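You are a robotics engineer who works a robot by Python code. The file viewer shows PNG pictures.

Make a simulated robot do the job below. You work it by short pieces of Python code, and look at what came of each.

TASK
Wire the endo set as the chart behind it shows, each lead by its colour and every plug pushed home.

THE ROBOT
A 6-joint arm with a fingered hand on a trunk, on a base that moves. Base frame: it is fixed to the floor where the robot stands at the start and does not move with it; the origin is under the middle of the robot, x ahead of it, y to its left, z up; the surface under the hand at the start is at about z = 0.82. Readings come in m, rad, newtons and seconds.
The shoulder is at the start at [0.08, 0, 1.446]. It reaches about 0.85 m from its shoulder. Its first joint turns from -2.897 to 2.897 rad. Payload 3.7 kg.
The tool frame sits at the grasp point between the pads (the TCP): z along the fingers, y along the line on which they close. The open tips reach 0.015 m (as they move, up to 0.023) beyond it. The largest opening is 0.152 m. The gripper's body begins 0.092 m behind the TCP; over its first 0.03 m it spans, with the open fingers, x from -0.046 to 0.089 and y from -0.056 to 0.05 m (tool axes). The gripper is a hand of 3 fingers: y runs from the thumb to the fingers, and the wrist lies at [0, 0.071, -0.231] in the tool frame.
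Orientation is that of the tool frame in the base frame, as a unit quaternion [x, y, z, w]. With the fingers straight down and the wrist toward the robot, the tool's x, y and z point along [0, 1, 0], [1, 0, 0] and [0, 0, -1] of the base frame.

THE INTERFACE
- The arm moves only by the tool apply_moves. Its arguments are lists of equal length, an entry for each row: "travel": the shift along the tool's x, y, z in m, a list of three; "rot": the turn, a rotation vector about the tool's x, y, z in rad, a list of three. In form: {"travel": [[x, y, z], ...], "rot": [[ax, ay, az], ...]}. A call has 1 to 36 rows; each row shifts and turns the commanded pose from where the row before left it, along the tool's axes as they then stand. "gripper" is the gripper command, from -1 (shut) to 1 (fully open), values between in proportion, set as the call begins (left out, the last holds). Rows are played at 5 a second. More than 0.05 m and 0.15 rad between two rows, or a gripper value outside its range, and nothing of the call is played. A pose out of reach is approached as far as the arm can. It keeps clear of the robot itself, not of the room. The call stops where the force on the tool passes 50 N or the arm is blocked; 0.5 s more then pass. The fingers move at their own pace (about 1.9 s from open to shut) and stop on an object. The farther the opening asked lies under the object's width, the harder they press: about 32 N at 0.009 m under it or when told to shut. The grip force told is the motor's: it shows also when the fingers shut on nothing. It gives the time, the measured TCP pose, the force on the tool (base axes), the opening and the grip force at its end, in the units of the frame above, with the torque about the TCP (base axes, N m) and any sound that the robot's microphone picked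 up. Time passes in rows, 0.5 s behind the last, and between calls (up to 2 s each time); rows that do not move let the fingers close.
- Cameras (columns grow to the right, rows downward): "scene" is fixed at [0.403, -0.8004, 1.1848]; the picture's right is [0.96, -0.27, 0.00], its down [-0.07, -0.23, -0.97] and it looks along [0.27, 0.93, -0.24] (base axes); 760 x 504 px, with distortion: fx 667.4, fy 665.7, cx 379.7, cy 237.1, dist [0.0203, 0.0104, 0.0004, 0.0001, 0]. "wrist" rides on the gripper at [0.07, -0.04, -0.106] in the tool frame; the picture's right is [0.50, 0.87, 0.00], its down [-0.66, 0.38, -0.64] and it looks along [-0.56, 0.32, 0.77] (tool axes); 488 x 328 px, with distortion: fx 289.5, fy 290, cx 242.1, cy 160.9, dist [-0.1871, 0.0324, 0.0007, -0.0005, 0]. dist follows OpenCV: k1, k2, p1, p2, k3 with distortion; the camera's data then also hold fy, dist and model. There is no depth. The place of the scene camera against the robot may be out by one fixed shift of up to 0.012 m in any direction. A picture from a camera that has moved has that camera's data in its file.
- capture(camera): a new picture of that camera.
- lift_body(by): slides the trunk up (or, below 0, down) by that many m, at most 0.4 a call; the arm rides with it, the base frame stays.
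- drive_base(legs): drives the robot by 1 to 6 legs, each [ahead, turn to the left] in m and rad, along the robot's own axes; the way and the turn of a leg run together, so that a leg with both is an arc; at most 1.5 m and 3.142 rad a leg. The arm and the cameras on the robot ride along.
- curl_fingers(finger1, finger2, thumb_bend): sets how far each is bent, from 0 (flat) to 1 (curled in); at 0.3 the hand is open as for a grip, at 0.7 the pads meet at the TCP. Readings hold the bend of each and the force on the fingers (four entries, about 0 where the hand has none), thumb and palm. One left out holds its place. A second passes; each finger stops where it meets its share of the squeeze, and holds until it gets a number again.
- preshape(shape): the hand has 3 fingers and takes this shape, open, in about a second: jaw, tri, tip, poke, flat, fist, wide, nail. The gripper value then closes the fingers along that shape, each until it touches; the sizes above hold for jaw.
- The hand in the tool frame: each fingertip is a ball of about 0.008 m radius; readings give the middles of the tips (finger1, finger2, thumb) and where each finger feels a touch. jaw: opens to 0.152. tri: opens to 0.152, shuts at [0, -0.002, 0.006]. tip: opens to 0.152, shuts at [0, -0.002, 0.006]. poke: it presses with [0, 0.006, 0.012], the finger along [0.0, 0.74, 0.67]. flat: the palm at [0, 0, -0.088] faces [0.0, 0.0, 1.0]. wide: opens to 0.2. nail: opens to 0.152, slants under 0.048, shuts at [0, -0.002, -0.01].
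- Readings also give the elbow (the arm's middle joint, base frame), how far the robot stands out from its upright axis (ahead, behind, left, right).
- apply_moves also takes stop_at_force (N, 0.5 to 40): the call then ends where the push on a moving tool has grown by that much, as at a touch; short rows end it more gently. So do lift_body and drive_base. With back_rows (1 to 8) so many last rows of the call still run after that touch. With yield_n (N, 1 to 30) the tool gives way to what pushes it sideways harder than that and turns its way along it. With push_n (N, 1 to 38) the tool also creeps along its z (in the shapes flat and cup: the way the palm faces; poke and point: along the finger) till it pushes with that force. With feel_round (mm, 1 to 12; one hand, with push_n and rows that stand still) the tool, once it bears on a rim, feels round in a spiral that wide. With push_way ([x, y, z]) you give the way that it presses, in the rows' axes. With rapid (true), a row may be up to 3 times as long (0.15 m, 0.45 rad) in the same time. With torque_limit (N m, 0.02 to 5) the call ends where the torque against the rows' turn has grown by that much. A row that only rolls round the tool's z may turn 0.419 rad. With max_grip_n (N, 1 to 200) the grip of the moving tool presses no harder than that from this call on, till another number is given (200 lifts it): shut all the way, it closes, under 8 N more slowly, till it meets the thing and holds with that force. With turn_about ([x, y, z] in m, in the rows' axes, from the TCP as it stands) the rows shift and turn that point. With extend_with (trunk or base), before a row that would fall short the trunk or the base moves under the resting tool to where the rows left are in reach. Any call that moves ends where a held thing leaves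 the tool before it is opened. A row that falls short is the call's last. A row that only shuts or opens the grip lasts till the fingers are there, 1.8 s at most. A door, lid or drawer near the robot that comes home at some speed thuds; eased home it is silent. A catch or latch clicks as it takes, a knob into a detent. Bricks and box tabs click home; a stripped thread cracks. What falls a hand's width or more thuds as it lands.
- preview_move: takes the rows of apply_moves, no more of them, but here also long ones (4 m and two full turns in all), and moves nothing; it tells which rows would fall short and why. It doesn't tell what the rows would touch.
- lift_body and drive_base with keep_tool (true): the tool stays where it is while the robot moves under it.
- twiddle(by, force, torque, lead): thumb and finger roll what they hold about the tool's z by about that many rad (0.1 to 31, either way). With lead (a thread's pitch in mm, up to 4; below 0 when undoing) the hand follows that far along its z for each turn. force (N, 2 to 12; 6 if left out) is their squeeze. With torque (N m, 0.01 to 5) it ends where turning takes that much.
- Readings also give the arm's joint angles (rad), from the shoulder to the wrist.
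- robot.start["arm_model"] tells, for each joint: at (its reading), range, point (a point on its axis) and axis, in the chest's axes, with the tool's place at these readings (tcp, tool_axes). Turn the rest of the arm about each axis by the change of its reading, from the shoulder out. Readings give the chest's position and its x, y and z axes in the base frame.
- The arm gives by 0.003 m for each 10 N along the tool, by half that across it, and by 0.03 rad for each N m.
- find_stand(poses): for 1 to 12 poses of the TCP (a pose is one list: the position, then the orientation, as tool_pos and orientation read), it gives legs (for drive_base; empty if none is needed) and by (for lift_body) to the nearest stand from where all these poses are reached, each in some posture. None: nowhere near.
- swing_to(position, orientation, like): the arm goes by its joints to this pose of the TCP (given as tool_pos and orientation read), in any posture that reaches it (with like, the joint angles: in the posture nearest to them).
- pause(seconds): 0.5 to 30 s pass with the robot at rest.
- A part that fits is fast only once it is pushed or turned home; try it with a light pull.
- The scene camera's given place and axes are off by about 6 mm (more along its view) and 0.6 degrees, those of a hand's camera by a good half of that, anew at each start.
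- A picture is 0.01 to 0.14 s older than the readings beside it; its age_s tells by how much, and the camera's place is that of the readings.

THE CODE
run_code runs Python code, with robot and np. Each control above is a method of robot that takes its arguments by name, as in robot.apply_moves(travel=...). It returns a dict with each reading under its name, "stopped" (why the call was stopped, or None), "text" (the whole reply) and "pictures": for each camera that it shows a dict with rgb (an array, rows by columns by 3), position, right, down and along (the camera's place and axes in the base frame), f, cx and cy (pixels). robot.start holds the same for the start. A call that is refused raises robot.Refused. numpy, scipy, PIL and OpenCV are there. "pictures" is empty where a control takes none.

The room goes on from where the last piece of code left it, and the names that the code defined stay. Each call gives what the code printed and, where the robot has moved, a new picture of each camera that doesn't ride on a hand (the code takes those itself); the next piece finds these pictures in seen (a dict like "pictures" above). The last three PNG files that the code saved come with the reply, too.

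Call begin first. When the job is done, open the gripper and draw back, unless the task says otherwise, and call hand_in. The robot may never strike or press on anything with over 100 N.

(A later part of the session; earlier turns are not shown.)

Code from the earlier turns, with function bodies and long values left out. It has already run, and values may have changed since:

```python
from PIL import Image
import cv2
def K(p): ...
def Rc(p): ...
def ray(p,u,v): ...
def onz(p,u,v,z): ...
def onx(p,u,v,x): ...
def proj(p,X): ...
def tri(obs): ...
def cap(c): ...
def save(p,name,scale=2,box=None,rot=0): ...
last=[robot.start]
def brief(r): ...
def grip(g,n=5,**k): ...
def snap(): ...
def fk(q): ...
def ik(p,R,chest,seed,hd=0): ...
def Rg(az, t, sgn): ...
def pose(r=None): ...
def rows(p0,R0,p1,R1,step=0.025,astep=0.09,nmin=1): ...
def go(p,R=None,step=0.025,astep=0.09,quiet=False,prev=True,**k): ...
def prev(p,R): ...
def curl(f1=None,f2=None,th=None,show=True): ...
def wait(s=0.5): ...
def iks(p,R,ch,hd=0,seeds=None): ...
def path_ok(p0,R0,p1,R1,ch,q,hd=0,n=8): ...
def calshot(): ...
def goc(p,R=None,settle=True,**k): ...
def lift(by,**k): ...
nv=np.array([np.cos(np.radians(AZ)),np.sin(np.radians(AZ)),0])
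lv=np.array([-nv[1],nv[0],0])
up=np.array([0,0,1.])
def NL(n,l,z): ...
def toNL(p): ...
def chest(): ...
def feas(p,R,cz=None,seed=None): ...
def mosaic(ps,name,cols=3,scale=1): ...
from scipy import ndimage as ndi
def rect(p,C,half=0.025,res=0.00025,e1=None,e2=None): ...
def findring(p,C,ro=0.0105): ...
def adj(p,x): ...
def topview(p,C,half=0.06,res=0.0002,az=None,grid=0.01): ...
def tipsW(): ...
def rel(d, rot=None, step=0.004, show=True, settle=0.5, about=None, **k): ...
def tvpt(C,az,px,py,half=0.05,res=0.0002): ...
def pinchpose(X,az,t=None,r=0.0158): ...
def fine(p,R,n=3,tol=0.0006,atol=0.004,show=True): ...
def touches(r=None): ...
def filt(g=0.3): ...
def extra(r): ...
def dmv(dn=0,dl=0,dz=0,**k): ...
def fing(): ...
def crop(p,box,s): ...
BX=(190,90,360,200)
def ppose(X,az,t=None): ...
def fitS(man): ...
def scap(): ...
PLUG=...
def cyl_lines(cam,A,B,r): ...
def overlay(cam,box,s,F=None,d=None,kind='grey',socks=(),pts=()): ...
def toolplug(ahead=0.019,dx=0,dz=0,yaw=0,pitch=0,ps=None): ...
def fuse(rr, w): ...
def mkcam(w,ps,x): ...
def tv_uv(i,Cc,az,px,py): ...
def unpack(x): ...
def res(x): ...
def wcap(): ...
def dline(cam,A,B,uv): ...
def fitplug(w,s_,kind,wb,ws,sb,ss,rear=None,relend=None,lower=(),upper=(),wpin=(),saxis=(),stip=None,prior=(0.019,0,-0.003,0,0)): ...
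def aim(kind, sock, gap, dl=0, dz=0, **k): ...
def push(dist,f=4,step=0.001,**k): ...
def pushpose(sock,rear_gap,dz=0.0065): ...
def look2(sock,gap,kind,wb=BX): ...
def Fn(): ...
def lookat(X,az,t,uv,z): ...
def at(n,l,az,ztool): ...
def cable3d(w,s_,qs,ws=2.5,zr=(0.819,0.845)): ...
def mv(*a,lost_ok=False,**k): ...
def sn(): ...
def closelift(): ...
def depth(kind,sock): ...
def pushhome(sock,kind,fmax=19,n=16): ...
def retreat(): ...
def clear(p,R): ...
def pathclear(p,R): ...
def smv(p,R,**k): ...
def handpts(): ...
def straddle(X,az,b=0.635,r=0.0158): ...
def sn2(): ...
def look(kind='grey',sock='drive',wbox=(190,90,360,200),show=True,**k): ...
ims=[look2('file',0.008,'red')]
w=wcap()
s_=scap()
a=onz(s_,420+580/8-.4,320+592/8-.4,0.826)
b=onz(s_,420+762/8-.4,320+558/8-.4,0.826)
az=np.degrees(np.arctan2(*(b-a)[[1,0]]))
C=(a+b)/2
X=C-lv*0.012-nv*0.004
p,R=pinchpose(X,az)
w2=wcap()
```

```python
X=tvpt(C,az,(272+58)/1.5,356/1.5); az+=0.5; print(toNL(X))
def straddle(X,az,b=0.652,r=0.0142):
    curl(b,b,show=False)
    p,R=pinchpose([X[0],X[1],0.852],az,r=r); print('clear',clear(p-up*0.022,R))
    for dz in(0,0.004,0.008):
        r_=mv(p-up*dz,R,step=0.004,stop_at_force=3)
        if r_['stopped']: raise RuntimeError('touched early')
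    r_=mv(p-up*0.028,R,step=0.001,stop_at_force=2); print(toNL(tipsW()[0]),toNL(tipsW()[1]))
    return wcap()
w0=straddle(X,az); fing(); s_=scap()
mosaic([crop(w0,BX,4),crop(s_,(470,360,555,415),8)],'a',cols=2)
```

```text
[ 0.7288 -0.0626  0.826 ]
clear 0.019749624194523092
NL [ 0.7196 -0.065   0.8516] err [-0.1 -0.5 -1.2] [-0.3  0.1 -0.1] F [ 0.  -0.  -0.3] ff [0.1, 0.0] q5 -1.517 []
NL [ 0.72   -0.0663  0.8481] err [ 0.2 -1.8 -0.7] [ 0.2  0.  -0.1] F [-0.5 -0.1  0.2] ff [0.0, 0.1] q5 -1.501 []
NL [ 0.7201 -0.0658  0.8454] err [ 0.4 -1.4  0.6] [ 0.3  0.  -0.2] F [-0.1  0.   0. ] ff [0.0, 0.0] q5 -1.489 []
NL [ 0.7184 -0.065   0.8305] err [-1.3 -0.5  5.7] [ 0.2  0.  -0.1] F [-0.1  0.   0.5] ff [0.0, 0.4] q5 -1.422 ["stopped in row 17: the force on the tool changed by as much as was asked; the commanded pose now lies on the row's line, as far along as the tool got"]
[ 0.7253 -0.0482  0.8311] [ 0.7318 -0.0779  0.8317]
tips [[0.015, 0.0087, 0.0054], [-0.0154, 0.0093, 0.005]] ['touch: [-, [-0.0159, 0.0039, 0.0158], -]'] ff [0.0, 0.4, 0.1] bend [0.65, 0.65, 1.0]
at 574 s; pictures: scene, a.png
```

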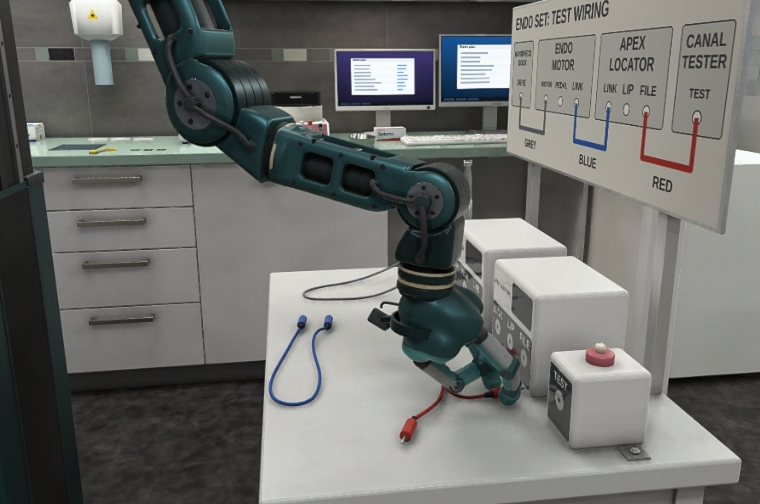

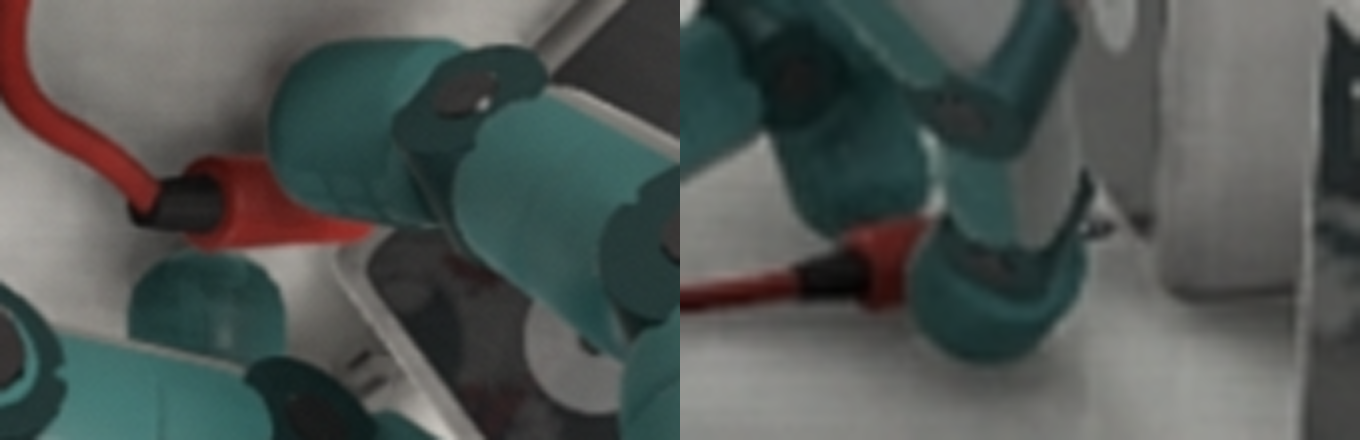

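```python
dmv(dz=0.0012,g=0)
curl(0.665,0.665); fing()
curl(0.70,0.70); wait(0.8); fing(); print(toNL(pose()[0]),last[0]['force'])
w0=wcap(); s_=scap()
mosaic([crop(w0,BX,4),crop(s_,(470,360,555,415),8)],'a',cols=2)
```

```text
NL [ 0.7188 -0.0649  0.8325] err [-1.  -0.3  1.1] [ 0.2  0.  -0. ] F [ 0.1  0.  -0.2] ff [0.0, 0.0] q5 -1.428 []
curl [0.66, 0.66, 1.0] [[0.0139, 0.008, 0.0052], [-0.0143, 0.0086, 0.0061], [0.0005, 0.0291, -0.04]] [0.1, 0.0, 0.1, 0.0, 0.1, 0.1] F [-0.4, -0.3, -0.1] None
tips [[0.0139, 0.008, 0.0052], [-0.0143, 0.0086, 0.0061]] [] ff [0.1, 0.0, 0.1] bend [0.66, 0.66, 1.0]
curl [0.67, 0.67, 1.0] [[0.0094, 0.0061, 0.0081], [-0.0102, 0.006, 0.0089], [0.0005, 0.0291, -0.04]] [14.1, 13.9, 0.0, 0.0, 0.1, 0.0] F [-1.7, 0.2, 6.2] None
tips [[0.0094, 0.0061, 0.0081], [-0.0102, 0.006, 0.0089]] ['touch: [[0.0048, 0.0035, 0.0113], [-0.0048, 0.0042, 0.0103], -]'] ff [13.8, 13.8, 0.0] bend [0.67, 0.67, 1.0]
[ 0.7188 -0.0655  0.8347] [-1.6, 0.1, 6.3]
at 578 s; pictures: scene, a.png
```

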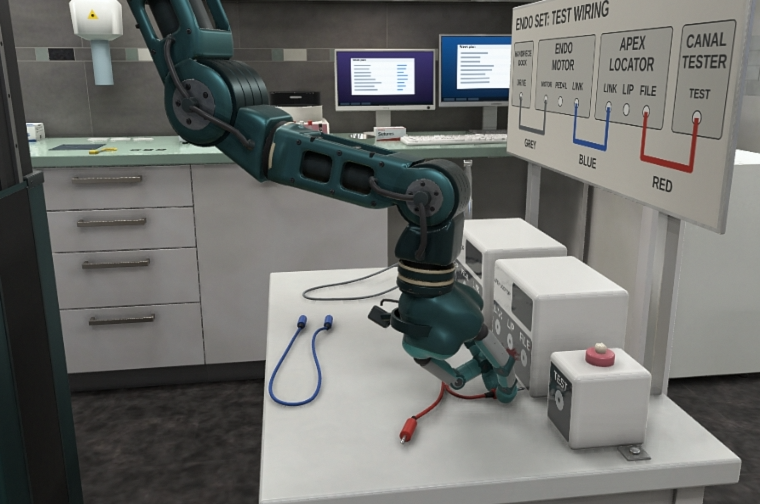

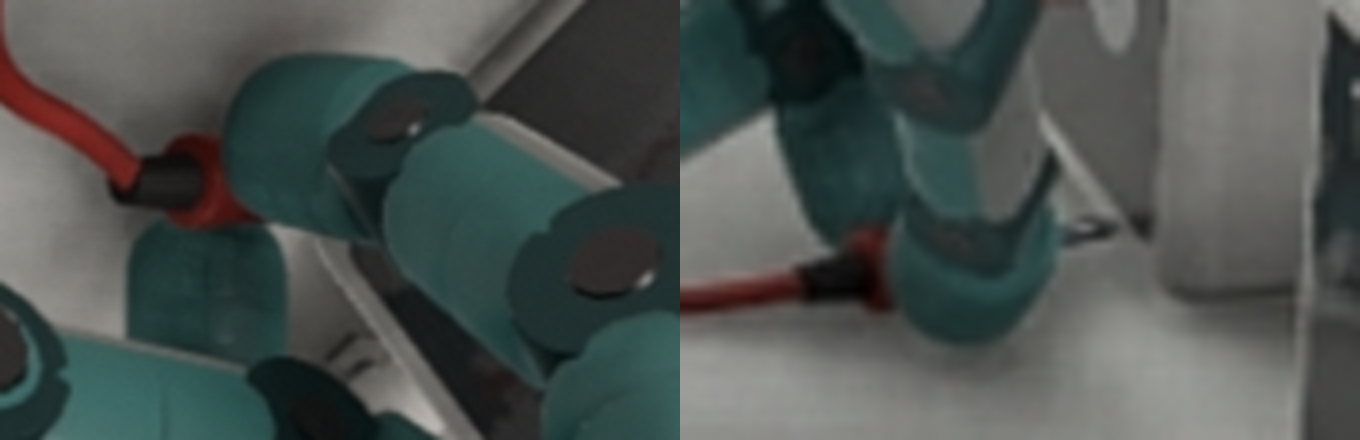

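```python
dmv(dz=0.003,step=0.001,g=0,lost_ok=True); fing()
dmv(dz=0.005,step=0.001,g=0,lost_ok=True); wait(2); fing()
w1=wcap(); s1=scap()
mosaic([crop(w1,BX,4),crop(s1,(470,360,555,415),8)],'a',cols=2)
```

```text
NL [ 0.7197 -0.0638  0.8407] err [-0.1  0.8  6.3] [-0.  -0.7 -0.2] F [ 1.7  0.4 10.7] ff [9.7, 9.4] q5 -1.45 ['touch: [[0.0033, 0.0031, 0.015], [-0.004, 0.0021, 0.0148], -]']
tips [[0.0055, 0.0036, 0.0062], [-0.0064, 0.0025, 0.0059]] ['touch: [[0.004, 0.0029, 0.014], [-0.0032, 0.0032, 0.0142], -]'] ff [9.7, 9.4, 0.0] bend [0.7, 0.71, 1.0]
NL [ 0.7188 -0.0655  0.842 ] err [-1.  -0.9  2.6] [ 0.  -0.4 -0.1] F [-0.2 -0.3  0.2] ff [0.1, 0.0] q5 -1.466 ['stopped in row 6: the held thing left the tool; the commanded pose is now the measured one']
tips [[0.0084, 0.0041, 0.0074], [-0.007, 0.0037, 0.007]] [] ff [0.0, 0.1, 0.0] bend [0.7, 0.7, 1.0]
at 584 s; pictures: scene, a.png
```

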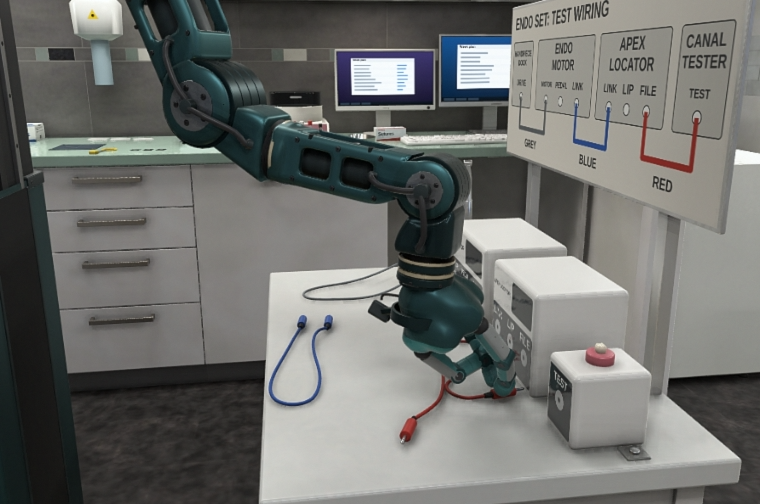

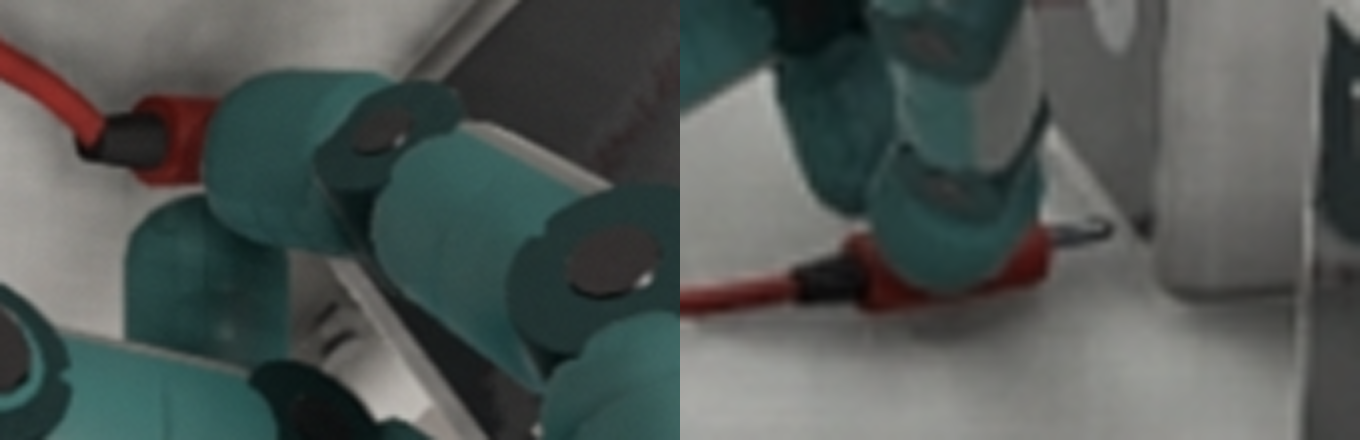

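```python
curl(0.64,0.64,show=False); dmv(dz=0.02,step=0.004)
T=22
X2=X.copy(); X2[2]=0.858; X2-=lv*0.012
p,R=pinchpose(X2,az); smv(p,R,step=0.006,astep=0.04); w2=wcap()
Image.fromarray(topview(w2,C,0.05,az=az)).resize((1002,1002),Image.BICUBIC).save('b.png')
```

```text
NL [ 0.718  -0.0655  0.8625] err [-0.8 -0.   0.5] [-0.  0. -0.] F [-0.   0.2  0.5] ff [0.0, 0.1] q5 -1.552 []
clear 0.012 NL [ 0.7202 -0.0766  0.8628] err [ 0.7 -0.1  2.2] [ 0.   0.1 -0.3] F [ 0.2 -0.6 -0.1] ff [0.0, 0.0] q5 -1.696 []
at 589 s; pictures: scene, b.png
```

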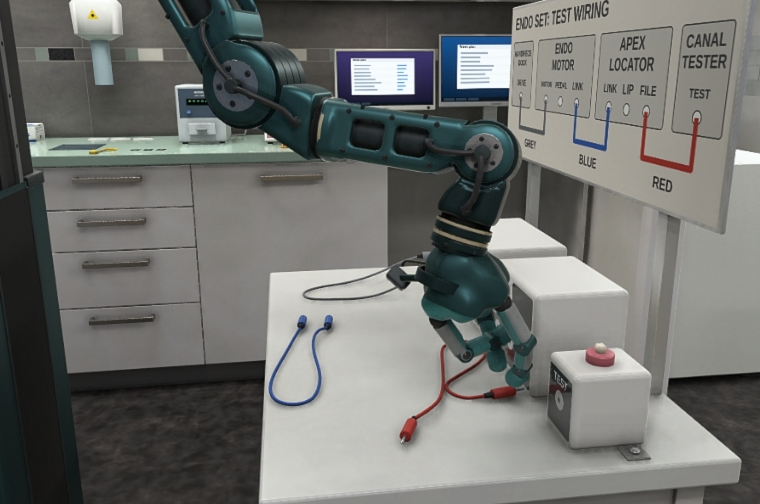

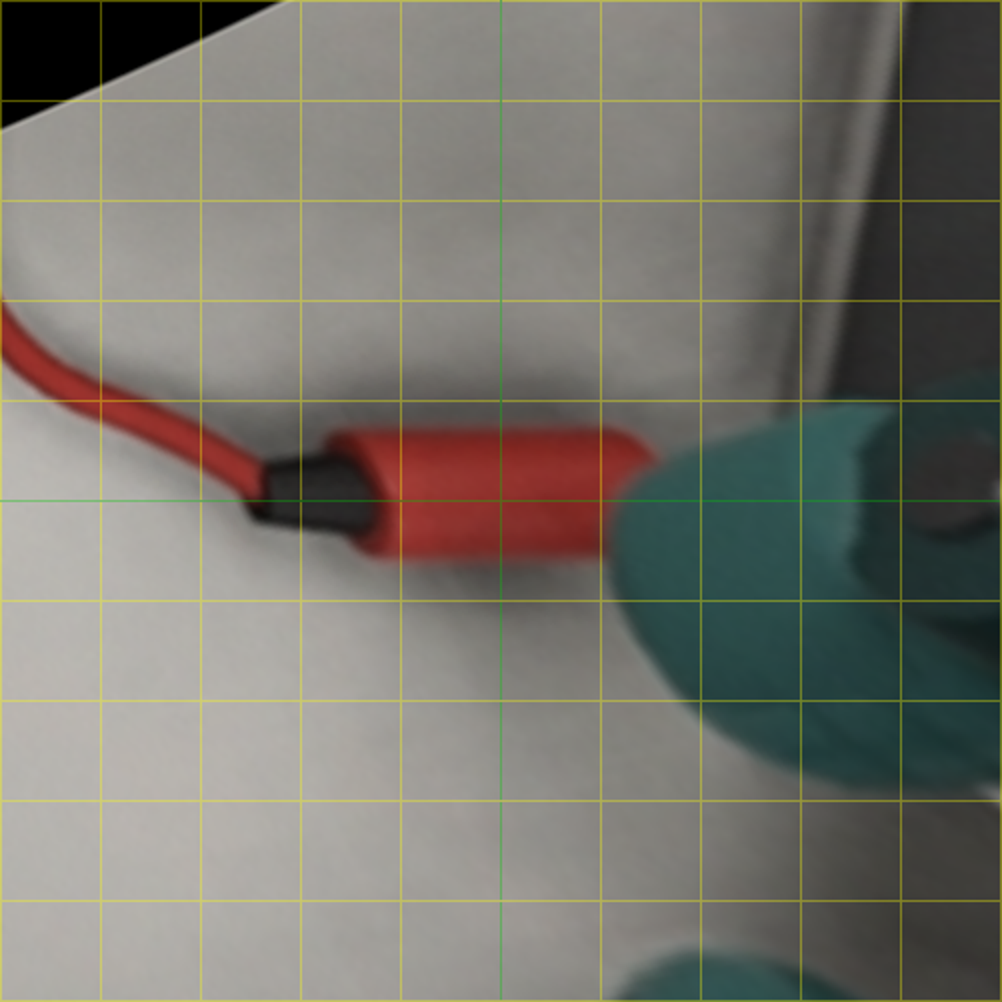

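```python
X=tvpt(C,az,(358+85)/2,493/2); print(toNL(X))
w0=straddle(X,az,b=0.648); fing()
def preload(f=2.5):
    for i in range(5):
        l=last[0]
        if l.get('mean force',l['force'])[2]>f: break
        dmv(dz=-0.0007,g=0,lost_ok=True)
preload(); fing()
curl(0.70,0.70); wait(0.8); fing(); print(toNL(pose()[0]),last[0]['force'])
ims=[crop(wcap(),BX,4),crop(scap(),(470,360,555,415),8)]
for i in range(4):
    dmv(dz=0.002,step=0.001,g=0,lost_ok=True); fing()
ims+=[crop(wcap(),BX,4),crop(scap(),(470,360,555,415),8)]
mosaic(ims,'a',cols=2)
```

```text
[ 0.7295 -0.0643  0.826 ]
clear 0.00957640224692121
NL [ 0.7215 -0.0658  0.8536] err [ 0.7  0.3 -1.3] [ 0.1 -0.   0. ] F [ 0.1 -0.1 -0.2] ff [0.0, 0.1] q5 -1.669 []
NL [ 0.7231 -0.0667  0.8508] err [ 2.2 -0.5 -0.1] [ 0.1 -0.   0. ] F [ 0.2 -0.  -0. ] ff [0.0, 0.0] q5 -1.655 []
NL [ 0.7209 -0.0667  0.8456] err [ 0.  -0.6 -1.3] [ 0.  -0.1  0.2] F [-0.  -0.2 -0.2] ff [0.0, 0.1] q5 -1.637 []
NL [ 0.7205 -0.065   0.8319] err [-0.3  1.2  5. ] [ 0.1 -0.   0.1] F [0.1 0.3 0.1] ff [0.2, 0.1] q5 -1.573 ["stopped in row 17: the force on the tool changed by as much as was asked; the commanded pose now lies on the row's line, as far along as the tool got"]
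[ 0.7283 -0.046   0.8296] [ 0.7352 -0.0797  0.8301]
tips [[0.0169, 0.0098, 0.0065], [-0.0175, 0.0098, 0.0059]] [] ff [0.2, 0.1, 0.0] bend [0.64, 0.64, 1.0]
NL [ 0.721  -0.0658  0.8329] err [0.2 0.4 1.8] [ 0.1 -0.   0. ] F [0.1 0.5 0.5] ff [0.2, 0.0] q5 -1.571 ['touch: [[0.0174, 0.0048, 0.0148], -, -]']
NL [ 0.7212 -0.0661  0.8328] err [0.3 0.1 2.4] [-0.  -0.1  0.3] F [ 0.1 -0.   2.6] ff [0.6, 2.6] q5 -1.567 ['touch: [[0.0185, 0.0044, 0.016], [-0.0182, 0.0052, 0.0158], -]']
tips [[0.0169, 0.0098, 0.0065], [-0.0175, 0.0098, 0.0059]] ['touch: [[0.019, 0.0054, 0.0157], [-0.0177, 0.0047, 0.0158], -]'] ff [0.6, 2.6, 0.0] bend [0.64, 0.64, 1.0]
curl [0.65, 0.66, 1.0] [[0.0139, 0.0075, 0.0091], [-0.0116, 0.0069, 0.0091], [-0.0001, 0.0297, -0.0398]] [2.3, 6.6, 0.1, 0.0, 0.1, 0.1] F [-0.3, 0.0, 8.9] None
tips [[0.0139, 0.0075, 0.0091], [-0.0116, 0.0069, 0.0091]] ['touch: [[0.0163, 0.0034, 0.0177], [-0.0139, 0.0028, 0.0182], -]'] ff [2.3, 6.6, 0.0] bend [0.65, 0.66, 1.0]
[ 0.7223 -0.066   0.8356] [-0.2, 0.6, 8.8]
NL [ 0.7209 -0.065   0.8365] err [0.1 1.2 4.1] [-0.2 -0.1  0.3] F [0.5 0.7 5.5] ff [0.0, 5.3] q5 -1.581 ['touch: [-, [-0.0153, 0.003, 0.0179], -]']
tips [[0.0145, 0.009, 0.0091], [-0.0136, 0.008, 0.0094]] ['touch: [-, [-0.0153, 0.0032, 0.0184], -]'] ff [0.0, 5.3, 0.0] bend [0.64, 0.65, 1.0]
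NL [ 0.7202 -0.066   0.8369] err [-0.7  0.2  2.5] [ 0.  -0.1  0.1] F [0.1 0.4 2.7] ff [0.0, 2.7] q5 -1.588 ['touch: [-, [-0.016, 0.0029, 0.0193], -]']
tips [[0.0145, 0.009, 0.0091], [-0.0144, 0.0086, 0.0087]] ['touch: [-, [-0.0156, 0.0033, 0.0196], -]'] ff [0.0, 2.7, 0.0] bend [0.64, 0.65, 1.0]
NL [ 0.7189 -0.0666  0.8389] err [-1.9 -0.4  2.5] [-0.1 -0.   0.1] F [ 0.6 -0.9  2.6] ff [0.5, 3.1] q5 -1.597 ['touch: [-, [-0.0105, 0.0017, 0.0192], -]']
tips [[0.0159, 0.0099, 0.0088], [-0.0083, 0.0046, 0.0102]] ['touch: [[0.0095, 0.008, 0.0129], [-0.009, 0.0009, 0.0192], -]'] ff [0.5, 3.1, 0.1] bend [0.64, 0.67, 1.0]
NL [ 0.7205 -0.0651  0.8398] err [-0.3  1.1  1.4] [ 0.1  0.1 -0. ] F [ 0.1 -0.3  1.6] ff [2.9, 3.5] q5 -1.607 ['touch: [[0.0094, 0.0068, 0.0139], [-0.0021, 0.0044, 0.0136], -]']
tips [[0.0147, 0.0076, 0.0107], [-0.0074, 0.0046, 0.0114]] ['touch: [[0.0087, 0.0067, 0.0134], [-0.0011, 0.0037, 0.0133], -]'] ff [2.9, 3.5, 0.0] bend [0.64, 0.67, 1.0]
at 608 s; pictures: scene, a.png
```

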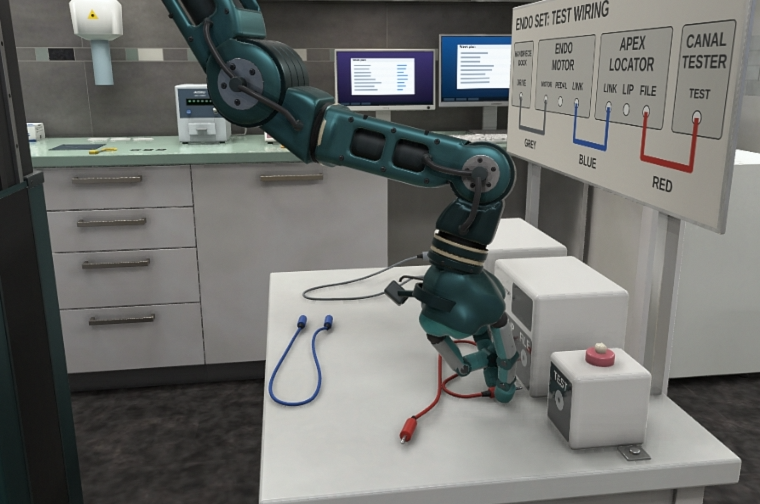

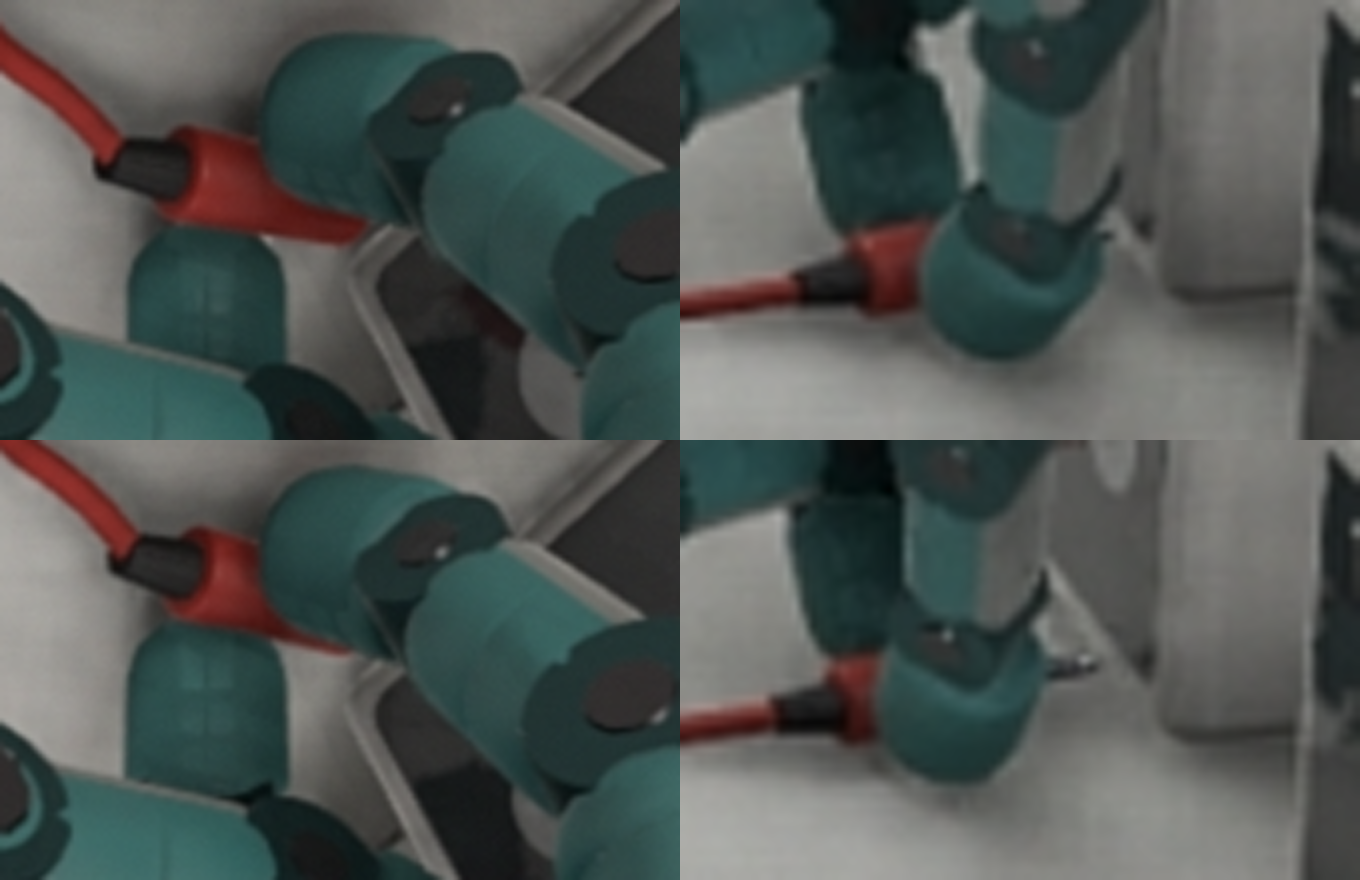

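```python
dmv(dz=-0.0015,step=0.001,g=0,lost_ok=True); fing()
curl(0.70,0.67); wait(0.8); fing(); print(toNL(pose()[0]),last[0]['force'])
ims=[crop(wcap(),BX,4),crop(scap(),(470,360,555,415),8)]
for i in range(3):
    dmv(dz=0.002,step=0.001,g=0,lost_ok=True); fing()
ims+=[crop(wcap(),BX,4),crop(scap(),(470,360,555,415),8)]
mosaic(ims,'a',cols=2)
```

```text
NL [ 0.7209 -0.0655  0.8392] err [0.1 0.7 2.3] [ 0.  -0.1  0.1] F [-1.  -1.1  3.8] ff [3.7, 5.0] q5 -1.602 ['touch: [[0.0088, 0.0062, 0.0143], [-0.0026, 0.0024, 0.0148], -]']
tips [[0.0147, 0.0076, 0.0107], [-0.0074, 0.0046, 0.0114]] ['touch: [[0.0095, 0.0074, 0.0143], [-0.0031, 0.0025, 0.0149], -]'] ff [3.7, 5.0, 0.0] bend [0.64, 0.67, 1.0]
curl [0.72, 0.66, 1.0] [[0.0047, 0.003, 0.0039], [-0.0134, 0.0076, 0.0068], [0.0007, 0.0287, -0.0403]] [1.6, 1.6, 0.1, 0.0, 0.1, 0.0] F [-0.8, -0.3, 0.9] None
tips [[0.0064, 0.0037, 0.0044], [-0.0104, 0.0051, 0.0056]] ['touch: [[0.0023, 0.0068, 0.0142], [-0.0068, 0.009, 0.0148], -]'] ff [3.5, 4.5, 0.1] bend [0.71, 0.68, 1.0]
[ 0.7222 -0.0649  0.8402] [0.8, -1.1, 4.3]
NL [ 0.7203 -0.0655  0.8413] err [-0.5  0.7  2.4] [ 0.  -0.1  0.2] F [ 0.8 -0.5  3. ] ff [2.6, 3.5] q5 -1.611 ['touch: [[0.0011, 0.0061, 0.0108], [-0.0044, 0.0062, 0.0127], -]']
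tips [[0.0064, 0.0037, 0.0044], [-0.0089, 0.0055, 0.0045]] ['touch: [[0.0019, 0.0062, 0.0108], [-0.0053, 0.0059, 0.0116], -]'] ff [2.6, 3.5, 0.1] bend [0.71, 0.7, 1.0]
NL [ 0.7186 -0.0651  0.8422] err [-2.2  1.1  1.3] [0.  0.1 0.1] F [ 0.3 -0.3 -0.1] ff [0.0, 0.0] q5 -1.616 ['stopped in row 3: the held thing left the tool; the commanded pose is now the measured one']
tips [[0.0043, 0.0019, 0.0035], [-0.0116, 0.0073, 0.0061]] [] ff [0.0, 0.0, 0.1] bend [0.72, 0.67, 1.0]
NL [ 0.7199 -0.0655  0.8445] err [ 1.3 -0.3  0.3] [-0. -0.  0.] F [-0.1 -0.  -0.3] ff [0.0, 0.0] q5 -1.628 []
tips [[0.0043, 0.0019, 0.0035], [-0.0116, 0.0073, 0.0061]] [] ff [0.0, 0.0, 0.0] bend [0.72, 0.67, 1.0]
at 616 s; pictures: scene, a.png
```

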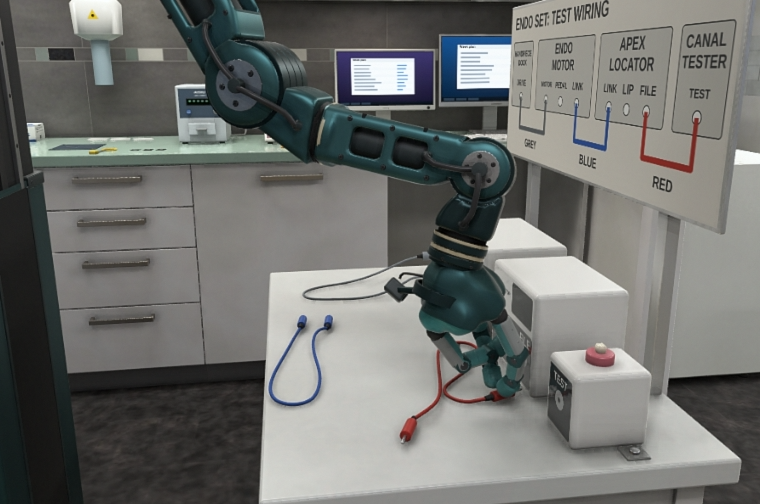

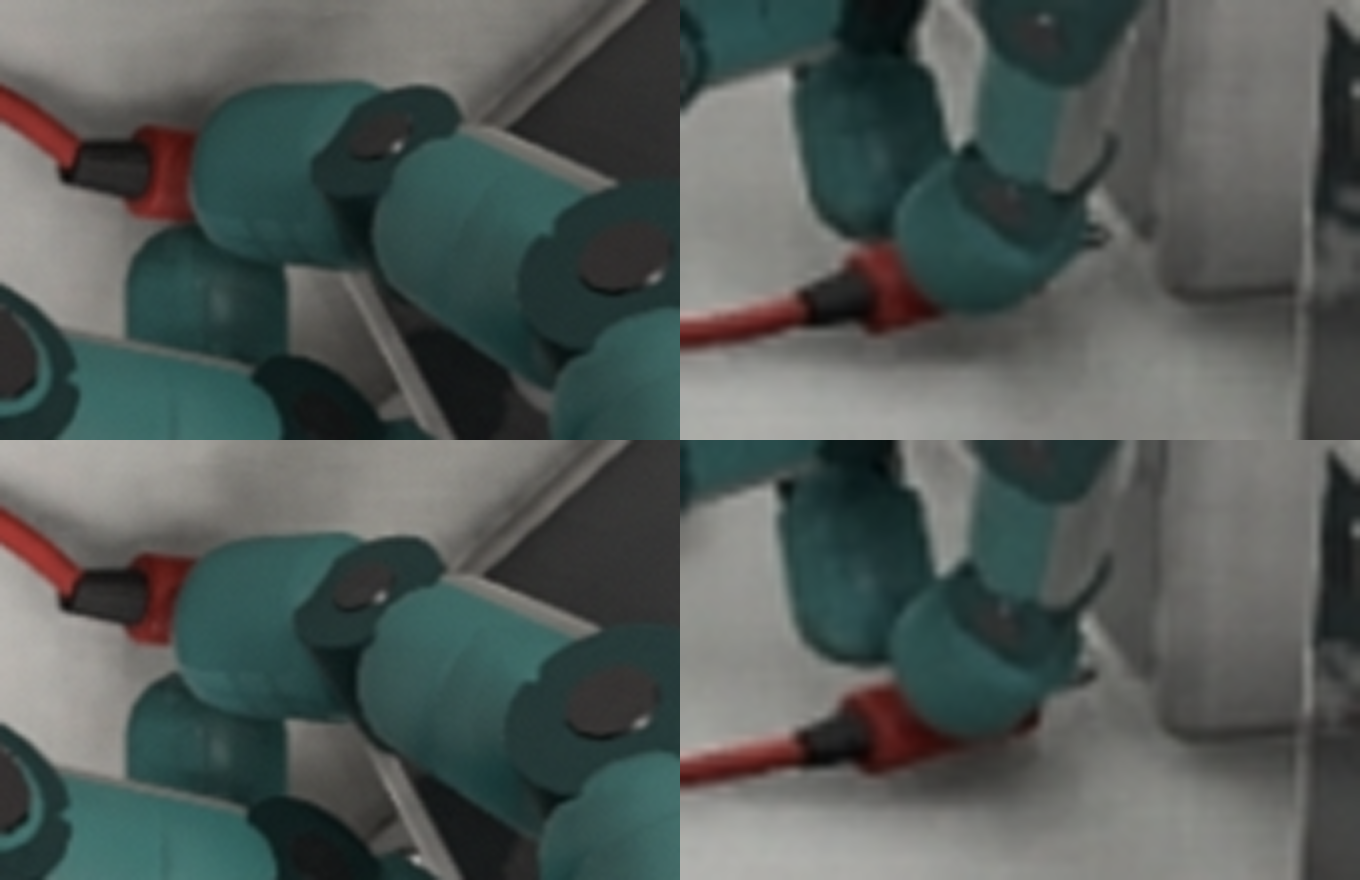

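```python
curl(0.64,0.64,show=False)
X2=X.copy(); X2[2]=0.858; X2-=lv*0.016+nv*0.004
p,R=pinchpose(X2,az); smv(p,R,step=0.006,astep=0.04); w2=wcap()
Image.fromarray(topview(w2,C,0.05,az=az)).resize((1002,1002),Image.BICUBIC).save('b.png')
```

```text
clear 0.012 NL [ 0.7157 -0.0839  0.8612] err [-0.4 -1.6  0.6] [0.  0.  0.2] F [0.4 0.5 0.2] ff [0.1, 0.0] q5 -1.688 []
at 619 s; pictures: scene, b.png
```

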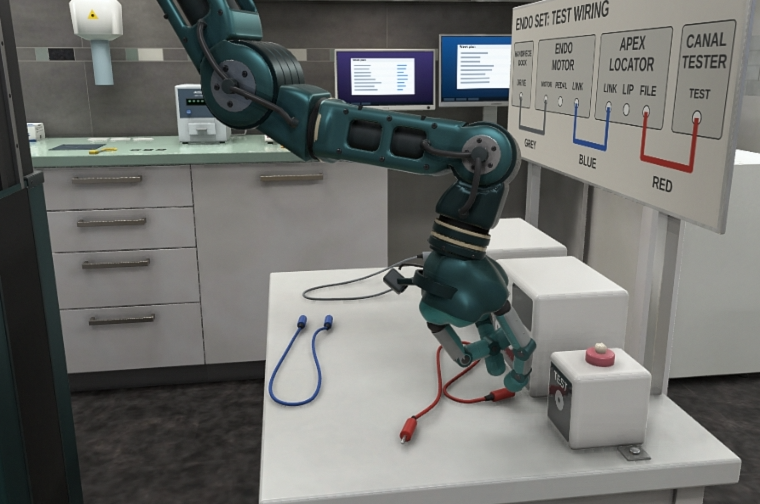

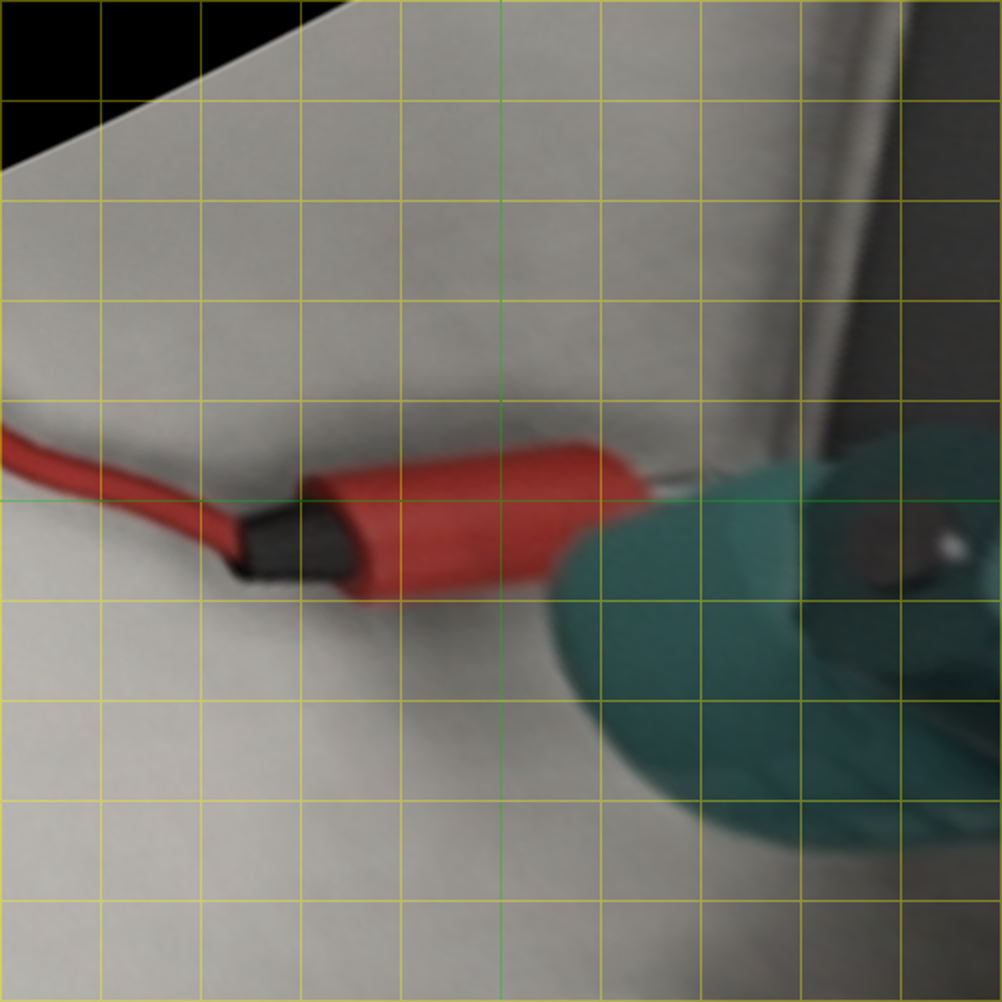

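```python
X=tvpt(C,az,426/2,528/2); az2=az+6; print(toNL(X))
w0=straddle(X,az2,b=0.664,r=0.013); fing()
preload(0.8); fing()
ims=[crop(wcap(),BX,4),crop(scap(),(470,360,555,415),8)]
curl(0.70,0.70); wait(0.8); fing(); print(toNL(pose()[0]),last[0]['force'])
ims+=[crop(wcap(),BX,4),crop(scap(),(470,360,555,415),8)]
mosaic(ims,'a',cols=2)
```

```text
[ 0.7285 -0.0681  0.826 ]
clear 0.009434940155204515
NL [ 0.7207 -0.0726  0.8545] err [ 0.1 -1.9 -0.6] [ 0. -0.  0.] F [-0.5  0.  -0. ] ff [0.0, 0.1] q5 -1.644 []
NL [ 0.72   -0.0714  0.8496] err [-0.7 -0.7 -1.5] [ 0.1 -0.  -0. ] F [ 0.2  0.2 -0.3] ff [0.0, 0.0] q5 -1.63 []
NL [ 0.7206 -0.0711  0.8457] err [-0.  -0.4 -1.4] [ 0.1 -0.  -0. ] F [-0.1 -0.2 -0.1] ff [0.1, 0.1] q5 -1.613 []
NL [ 0.7201 -0.071   0.833 ] err [-0.6 -0.3  5.9] [ 0.1 -0.  -0. ] F [-0.5  0.2  0.8] ff [1.0, 0.0] q5 -1.539 ['touch: [[0.0134, 0.0042, 0.0161], [-0.0159, 0.0033, 0.0163], -]', "stopped in row 16: the force on the tool changed by as much as was asked; the commanded pose now lies on the row's line, as far along as the tool got"]
[ 0.7257 -0.0555  0.8307] [ 0.7348 -0.0821  0.8304]
tips [[0.013, 0.0085, 0.0059], [-0.0151, 0.0088, 0.0064]] ['touch: [[0.0138, 0.003, 0.0149], -, -]'] ff [1.0, 0.0, 0.0] bend [0.66, 0.66, 1.0]
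NL [ 0.7202 -0.0714  0.8338] err [-0.5 -0.7  0.6] [ 0.1 -0.  -0. ] F [ 0.1 -0.   2.2] ff [0.0, 1.7] q5 -1.541 ['touch: [[0.0147, 0.003, 0.0163], -, -]']
tips [[0.0157, 0.0087, 0.0044], [-0.014, 0.0075, 0.0057]] ['touch: [-, [-0.0146, 0.0029, 0.0161], -]'] ff [0.0, 1.7, 0.0] bend [0.66, 0.66, 1.0]
curl [0.68, 0.66, 1.0] [[0.009, 0.0054, 0.0077], [-0.0117, 0.0074, 0.0095], [0.0006, 0.0303, -0.0416]] [9.3, 12.8, 0.0, 0.1, 0.0, 0.0] F [-0.5, 0.6, 8.6] None
tips [[0.0096, 0.0043, 0.0071], [-0.0117, 0.0074, 0.0095]] ['touch: [[0.0037, 0.0049, 0.0099], [-0.0095, 0.0054, 0.0138], -]'] ff [8.0, 13.6, 0.1] bend [0.68, 0.66, 1.0]
[ 0.7208 -0.0714  0.837 ] [0.3, 1.7, 8.9]
at 631 s; pictures: scene, a.png
```

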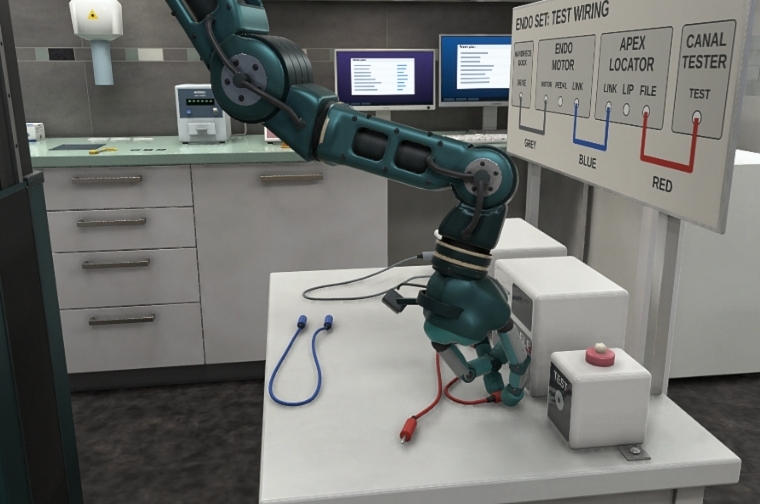

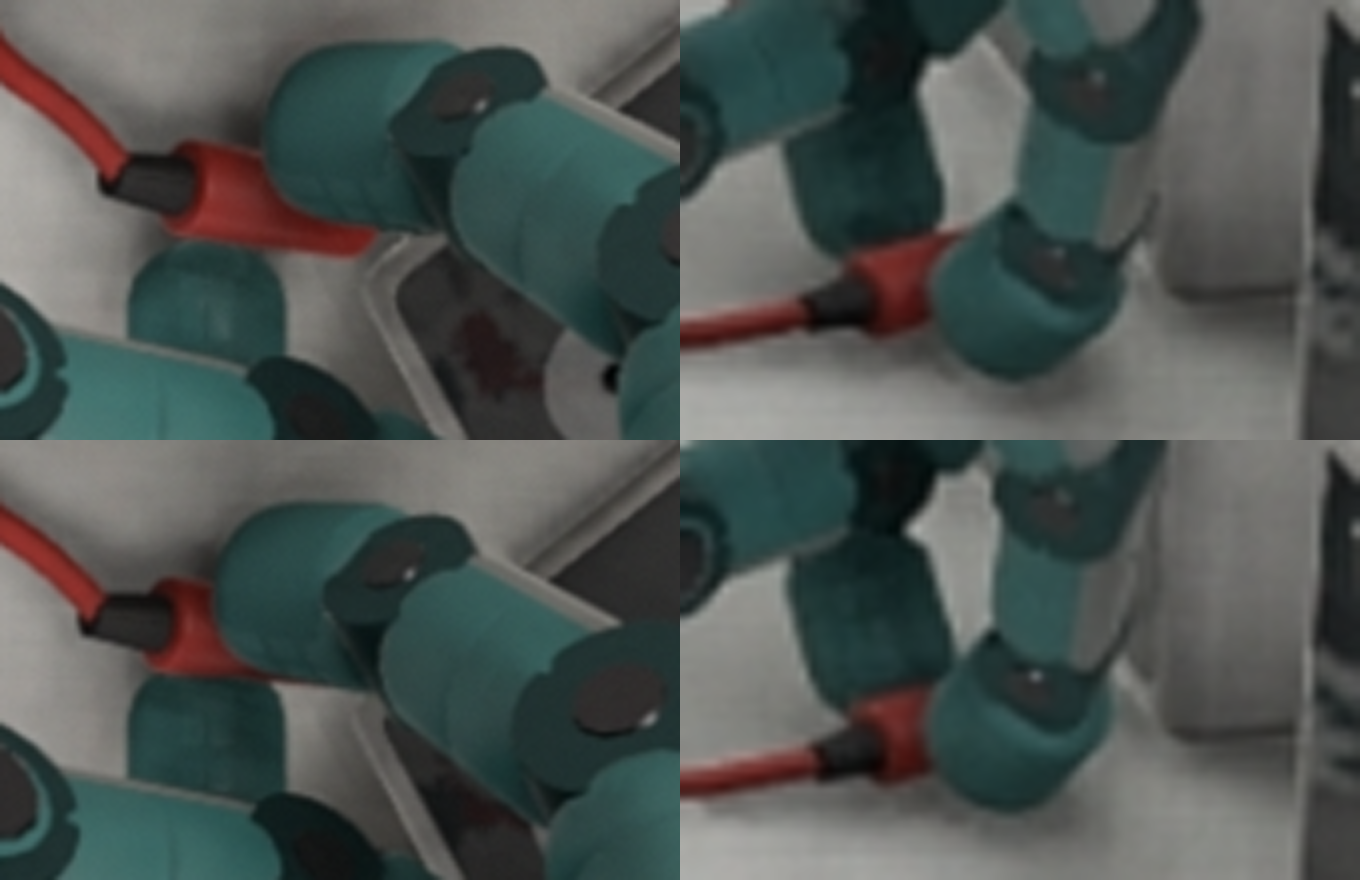

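```python
for i in range(3):
    dmv(dz=0.003,step=0.001,g=0,lost_ok=True); fing()
wait(2); fing()
mosaic([crop(wcap(),BX,4),crop(scap(),(470,360,555,415),8)],'a',cols=2)
```

```text
NL [ 0.7204 -0.0709  0.8374] err [-0.3 -0.2  1.2] [ 0. -0.  0.] F [-0.7  0.2  3.7] ff [7.4, 8.8] q5 -1.557 ['touch: [[0.0042, 0.0055, 0.0113], [-0.0091, 0.0047, 0.013], -]']
tips [[0.0077, 0.0045, 0.007], [-0.0125, 0.0072, 0.0102]] ['touch: [[0.0039, 0.0051, 0.0118], [-0.0089, 0.0049, 0.0127], -]'] ff [7.4, 8.8, 0.1] bend [0.69, 0.65, 1.0]
NL [ 0.7211 -0.0698  0.8405] err [0.4 0.9 1.3] [0.1 0.1 0.1] F [0.4 0.4 2.5] ff [5.4, 4.4] q5 -1.574 ['touch: [[0.003, 0.0058, 0.0142], [-0.006, 0.0056, 0.0117], -]']
tips [[0.0073, 0.0046, 0.0061], [-0.0115, 0.0059, 0.009]] ['touch: [[0.0026, 0.0062, 0.0148], [-0.0064, 0.005, 0.0137], -]'] ff [5.4, 4.4, 0.0] bend [0.7, 0.66, 1.0]
NL [ 0.7207 -0.0712  0.8425] err [ 0.1 -0.5  0.3] [ 0.1 -0.  -0. ] F [0.1 0.  0.8] ff [0.1, 0.0] q5 -1.59 ['stopped in row 4: the held thing left the tool; the commanded pose is now the measured one']
tips [[0.0093, 0.0058, 0.007], [-0.0052, 0.0028, 0.0063]] [] ff [0.1, 0.0, 0.0] bend [0.68, 0.7, 1.0]
tips [[0.0093, 0.0058, 0.007], [-0.0052, 0.0028, 0.0063]] [] ff [0.0, 0.0, 0.1] bend [0.68, 0.7, 1.0]
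at 638 s; pictures: scene, a.png
```

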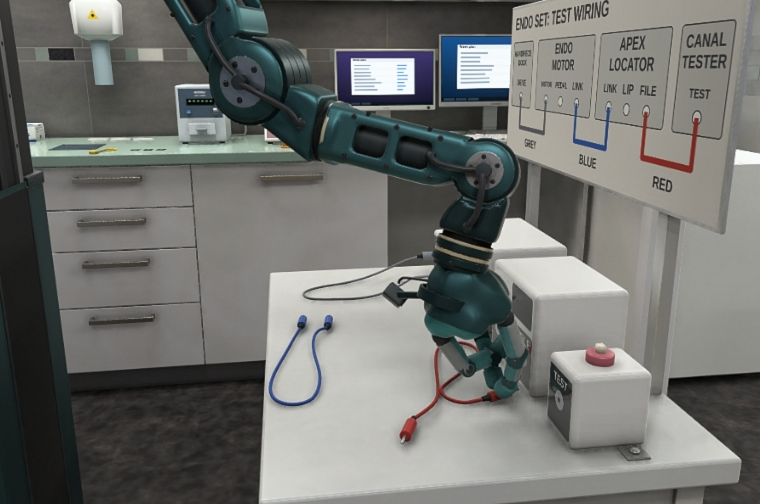

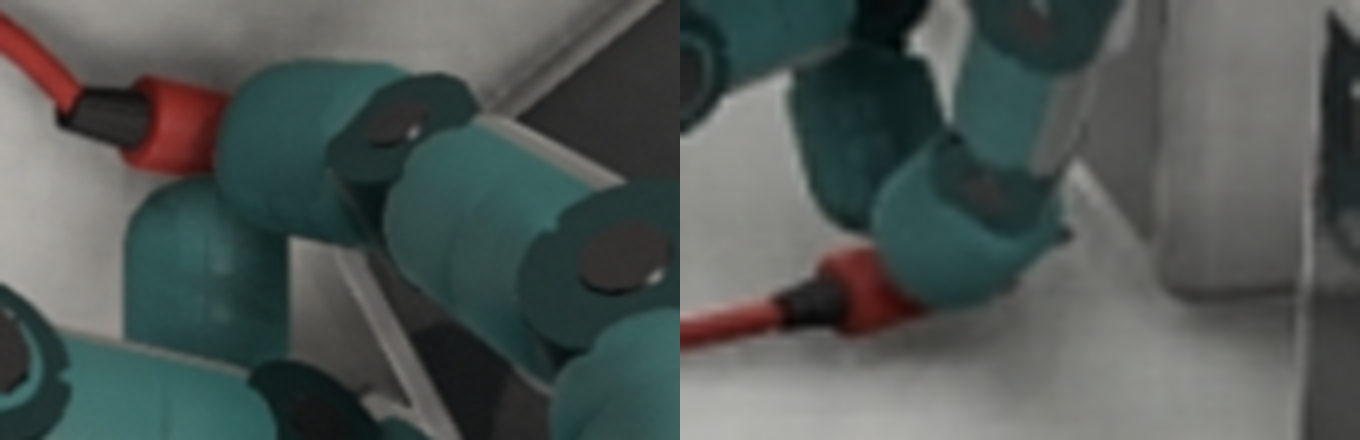

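```python
def redfit(w,C,az,kind='red',z=0.826):
    # automatic plug fit on the table: match the projected body silhouette to the colour mask
    rgb=w['rgb'].astype(np.float32); S=4
    big=cv2.resize(rgb,None,fx=S,fy=S,interpolation=cv2.INTER_CUBIC)
    r_,g_,b_=big[...,0],big[...,1],big[...,2]
    col=((r_-np.maximum(g_,b_))/(r_+20)>0.3) if kind=='red' else ((b_-r_)/(b_+20)>0.28)&((b_-g_)/(b_+20)>0.2)
    teal=((g_-r_)/(g_+10)>0.2)&((b_-g_)/(b_+20)<0.12)
    teal=ndi.binary_dilation(teal,iterations=4)
    M=ndi.gaussian_filter(col.astype(np.float32),1.5); g=PLUG[kind]
    def sil(x):
        d=np.array([np.cos(x[2]),np.sin(x[2]),0]); c=np.array([x[0],x[1],z]); L=cyl_lines(w,c-d*g['L']/2,c+d*g['L']/2,g['R'])
        uv=(proj(w,np.vstack(L[2:]))+0.5)*S-0.5; return cv2.convexHull(np.round(uv*16).astype(np.int32))
    def cost(x):
        m=np.zeros(M.shape,np.uint8); cv2.fillConvexPoly(m,sil(x),255,cv2.LINE_AA,4); m=m/255.
        return -np.sum(m*(2*M-1)*(~teal))
    from scipy.optimize import minimize
    best=None
    for da in(-0.3,0,0.3):
        x0=np.array([C[0],C[1],np.radians(az)+da]); sc=np.array([.004,.004,.2])
        s=minimize(lambda y:cost(x0+y*sc),np.zeros(3),method='Nelder-Mead',options=dict(initial_simplex=np.vstack([np.zeros(3),np.eye(3)]),xatol=0.01,fatol=1))
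        if best is None or s.fun<best[0]: best=(s.fun,x0+s.x*sc)
    x=best[1]; c=np.array([x[0],x[1],z]); a=np.degrees(x[2]); d=np.array([np.cos(x[2]),np.sin(x[2]),0])
    u,v=proj(w,c)[0].astype(int); bx=(max(u-70,0),max(v-45,0),max(u-70,0)+140,max(v-45,0)+90)
    Image.fromarray(overlay(w,bx,6,c+d*g['L']/2,d,kind)).save('fit.png')
    print('plug',toNL(c),'az',round(a,1)); return c,a,d
def hover(C,az):
    d=np.array([np.cos(np.radians(az)),np.sin(np.radians(az)),0]); X2=np.array(C)-np.array([-d[1],d[0],0])*0.014-d*0.004; X2[2]=0.861
    p,R=pinchpose(X2,az); smv(p,R,step=0.008,astep=0.05,lost_ok=True); return wcap()
curl(0.64,0.64,show=False)
dmv(dz=0.012,step=0.004)
w2=hover(C-nv*0.006,az); C,az,d=redfit(w2,C,az2)
X=C-d*0.005
w0=straddle(X,az,b=0.648); preload(4); fing()
curl(0.78,0.78); wait(0.8); fing(); print(toNL(pose()[0]),last[0]['force'],last[0]['grasp_force'])
mosaic([crop(wcap(),BX,4),crop(scap(),(470,360,555,415),8)],'a',cols=2)
```

```text
NL [ 0.7219 -0.0714  0.854 ] err [ 1.1 -0.2 -0.5] [-0.  0. -0.] F [-0.1 -0.2  0.2] ff [0.1, 0.0] q5 -1.646 []
clear 0.004 Traceback (most recent call last):
  File "code88", line 32, in <module>
    w2=hover(C-nv*0.006,az); C,az,d=redfit(w2,C,az2)
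  File "code88", line 29, in hover
    p,R=pinchpose(X2,az); smv(p,R,step=0.008,astep=0.05,lost_ok=True); return wcap()
                          ~~~^^^^^^^^^^^^^^^^^^^^^^^^^^^^^^^^^^^^^^^^
  File "code67", line 22, in smv
    if c<0.004: raise RuntimeError('too close')
                ^^^^^^^^^^^^^^^^^^^^^^^^^^^^^^^
RuntimeError: too close
at 641 s; pictures: scene
```

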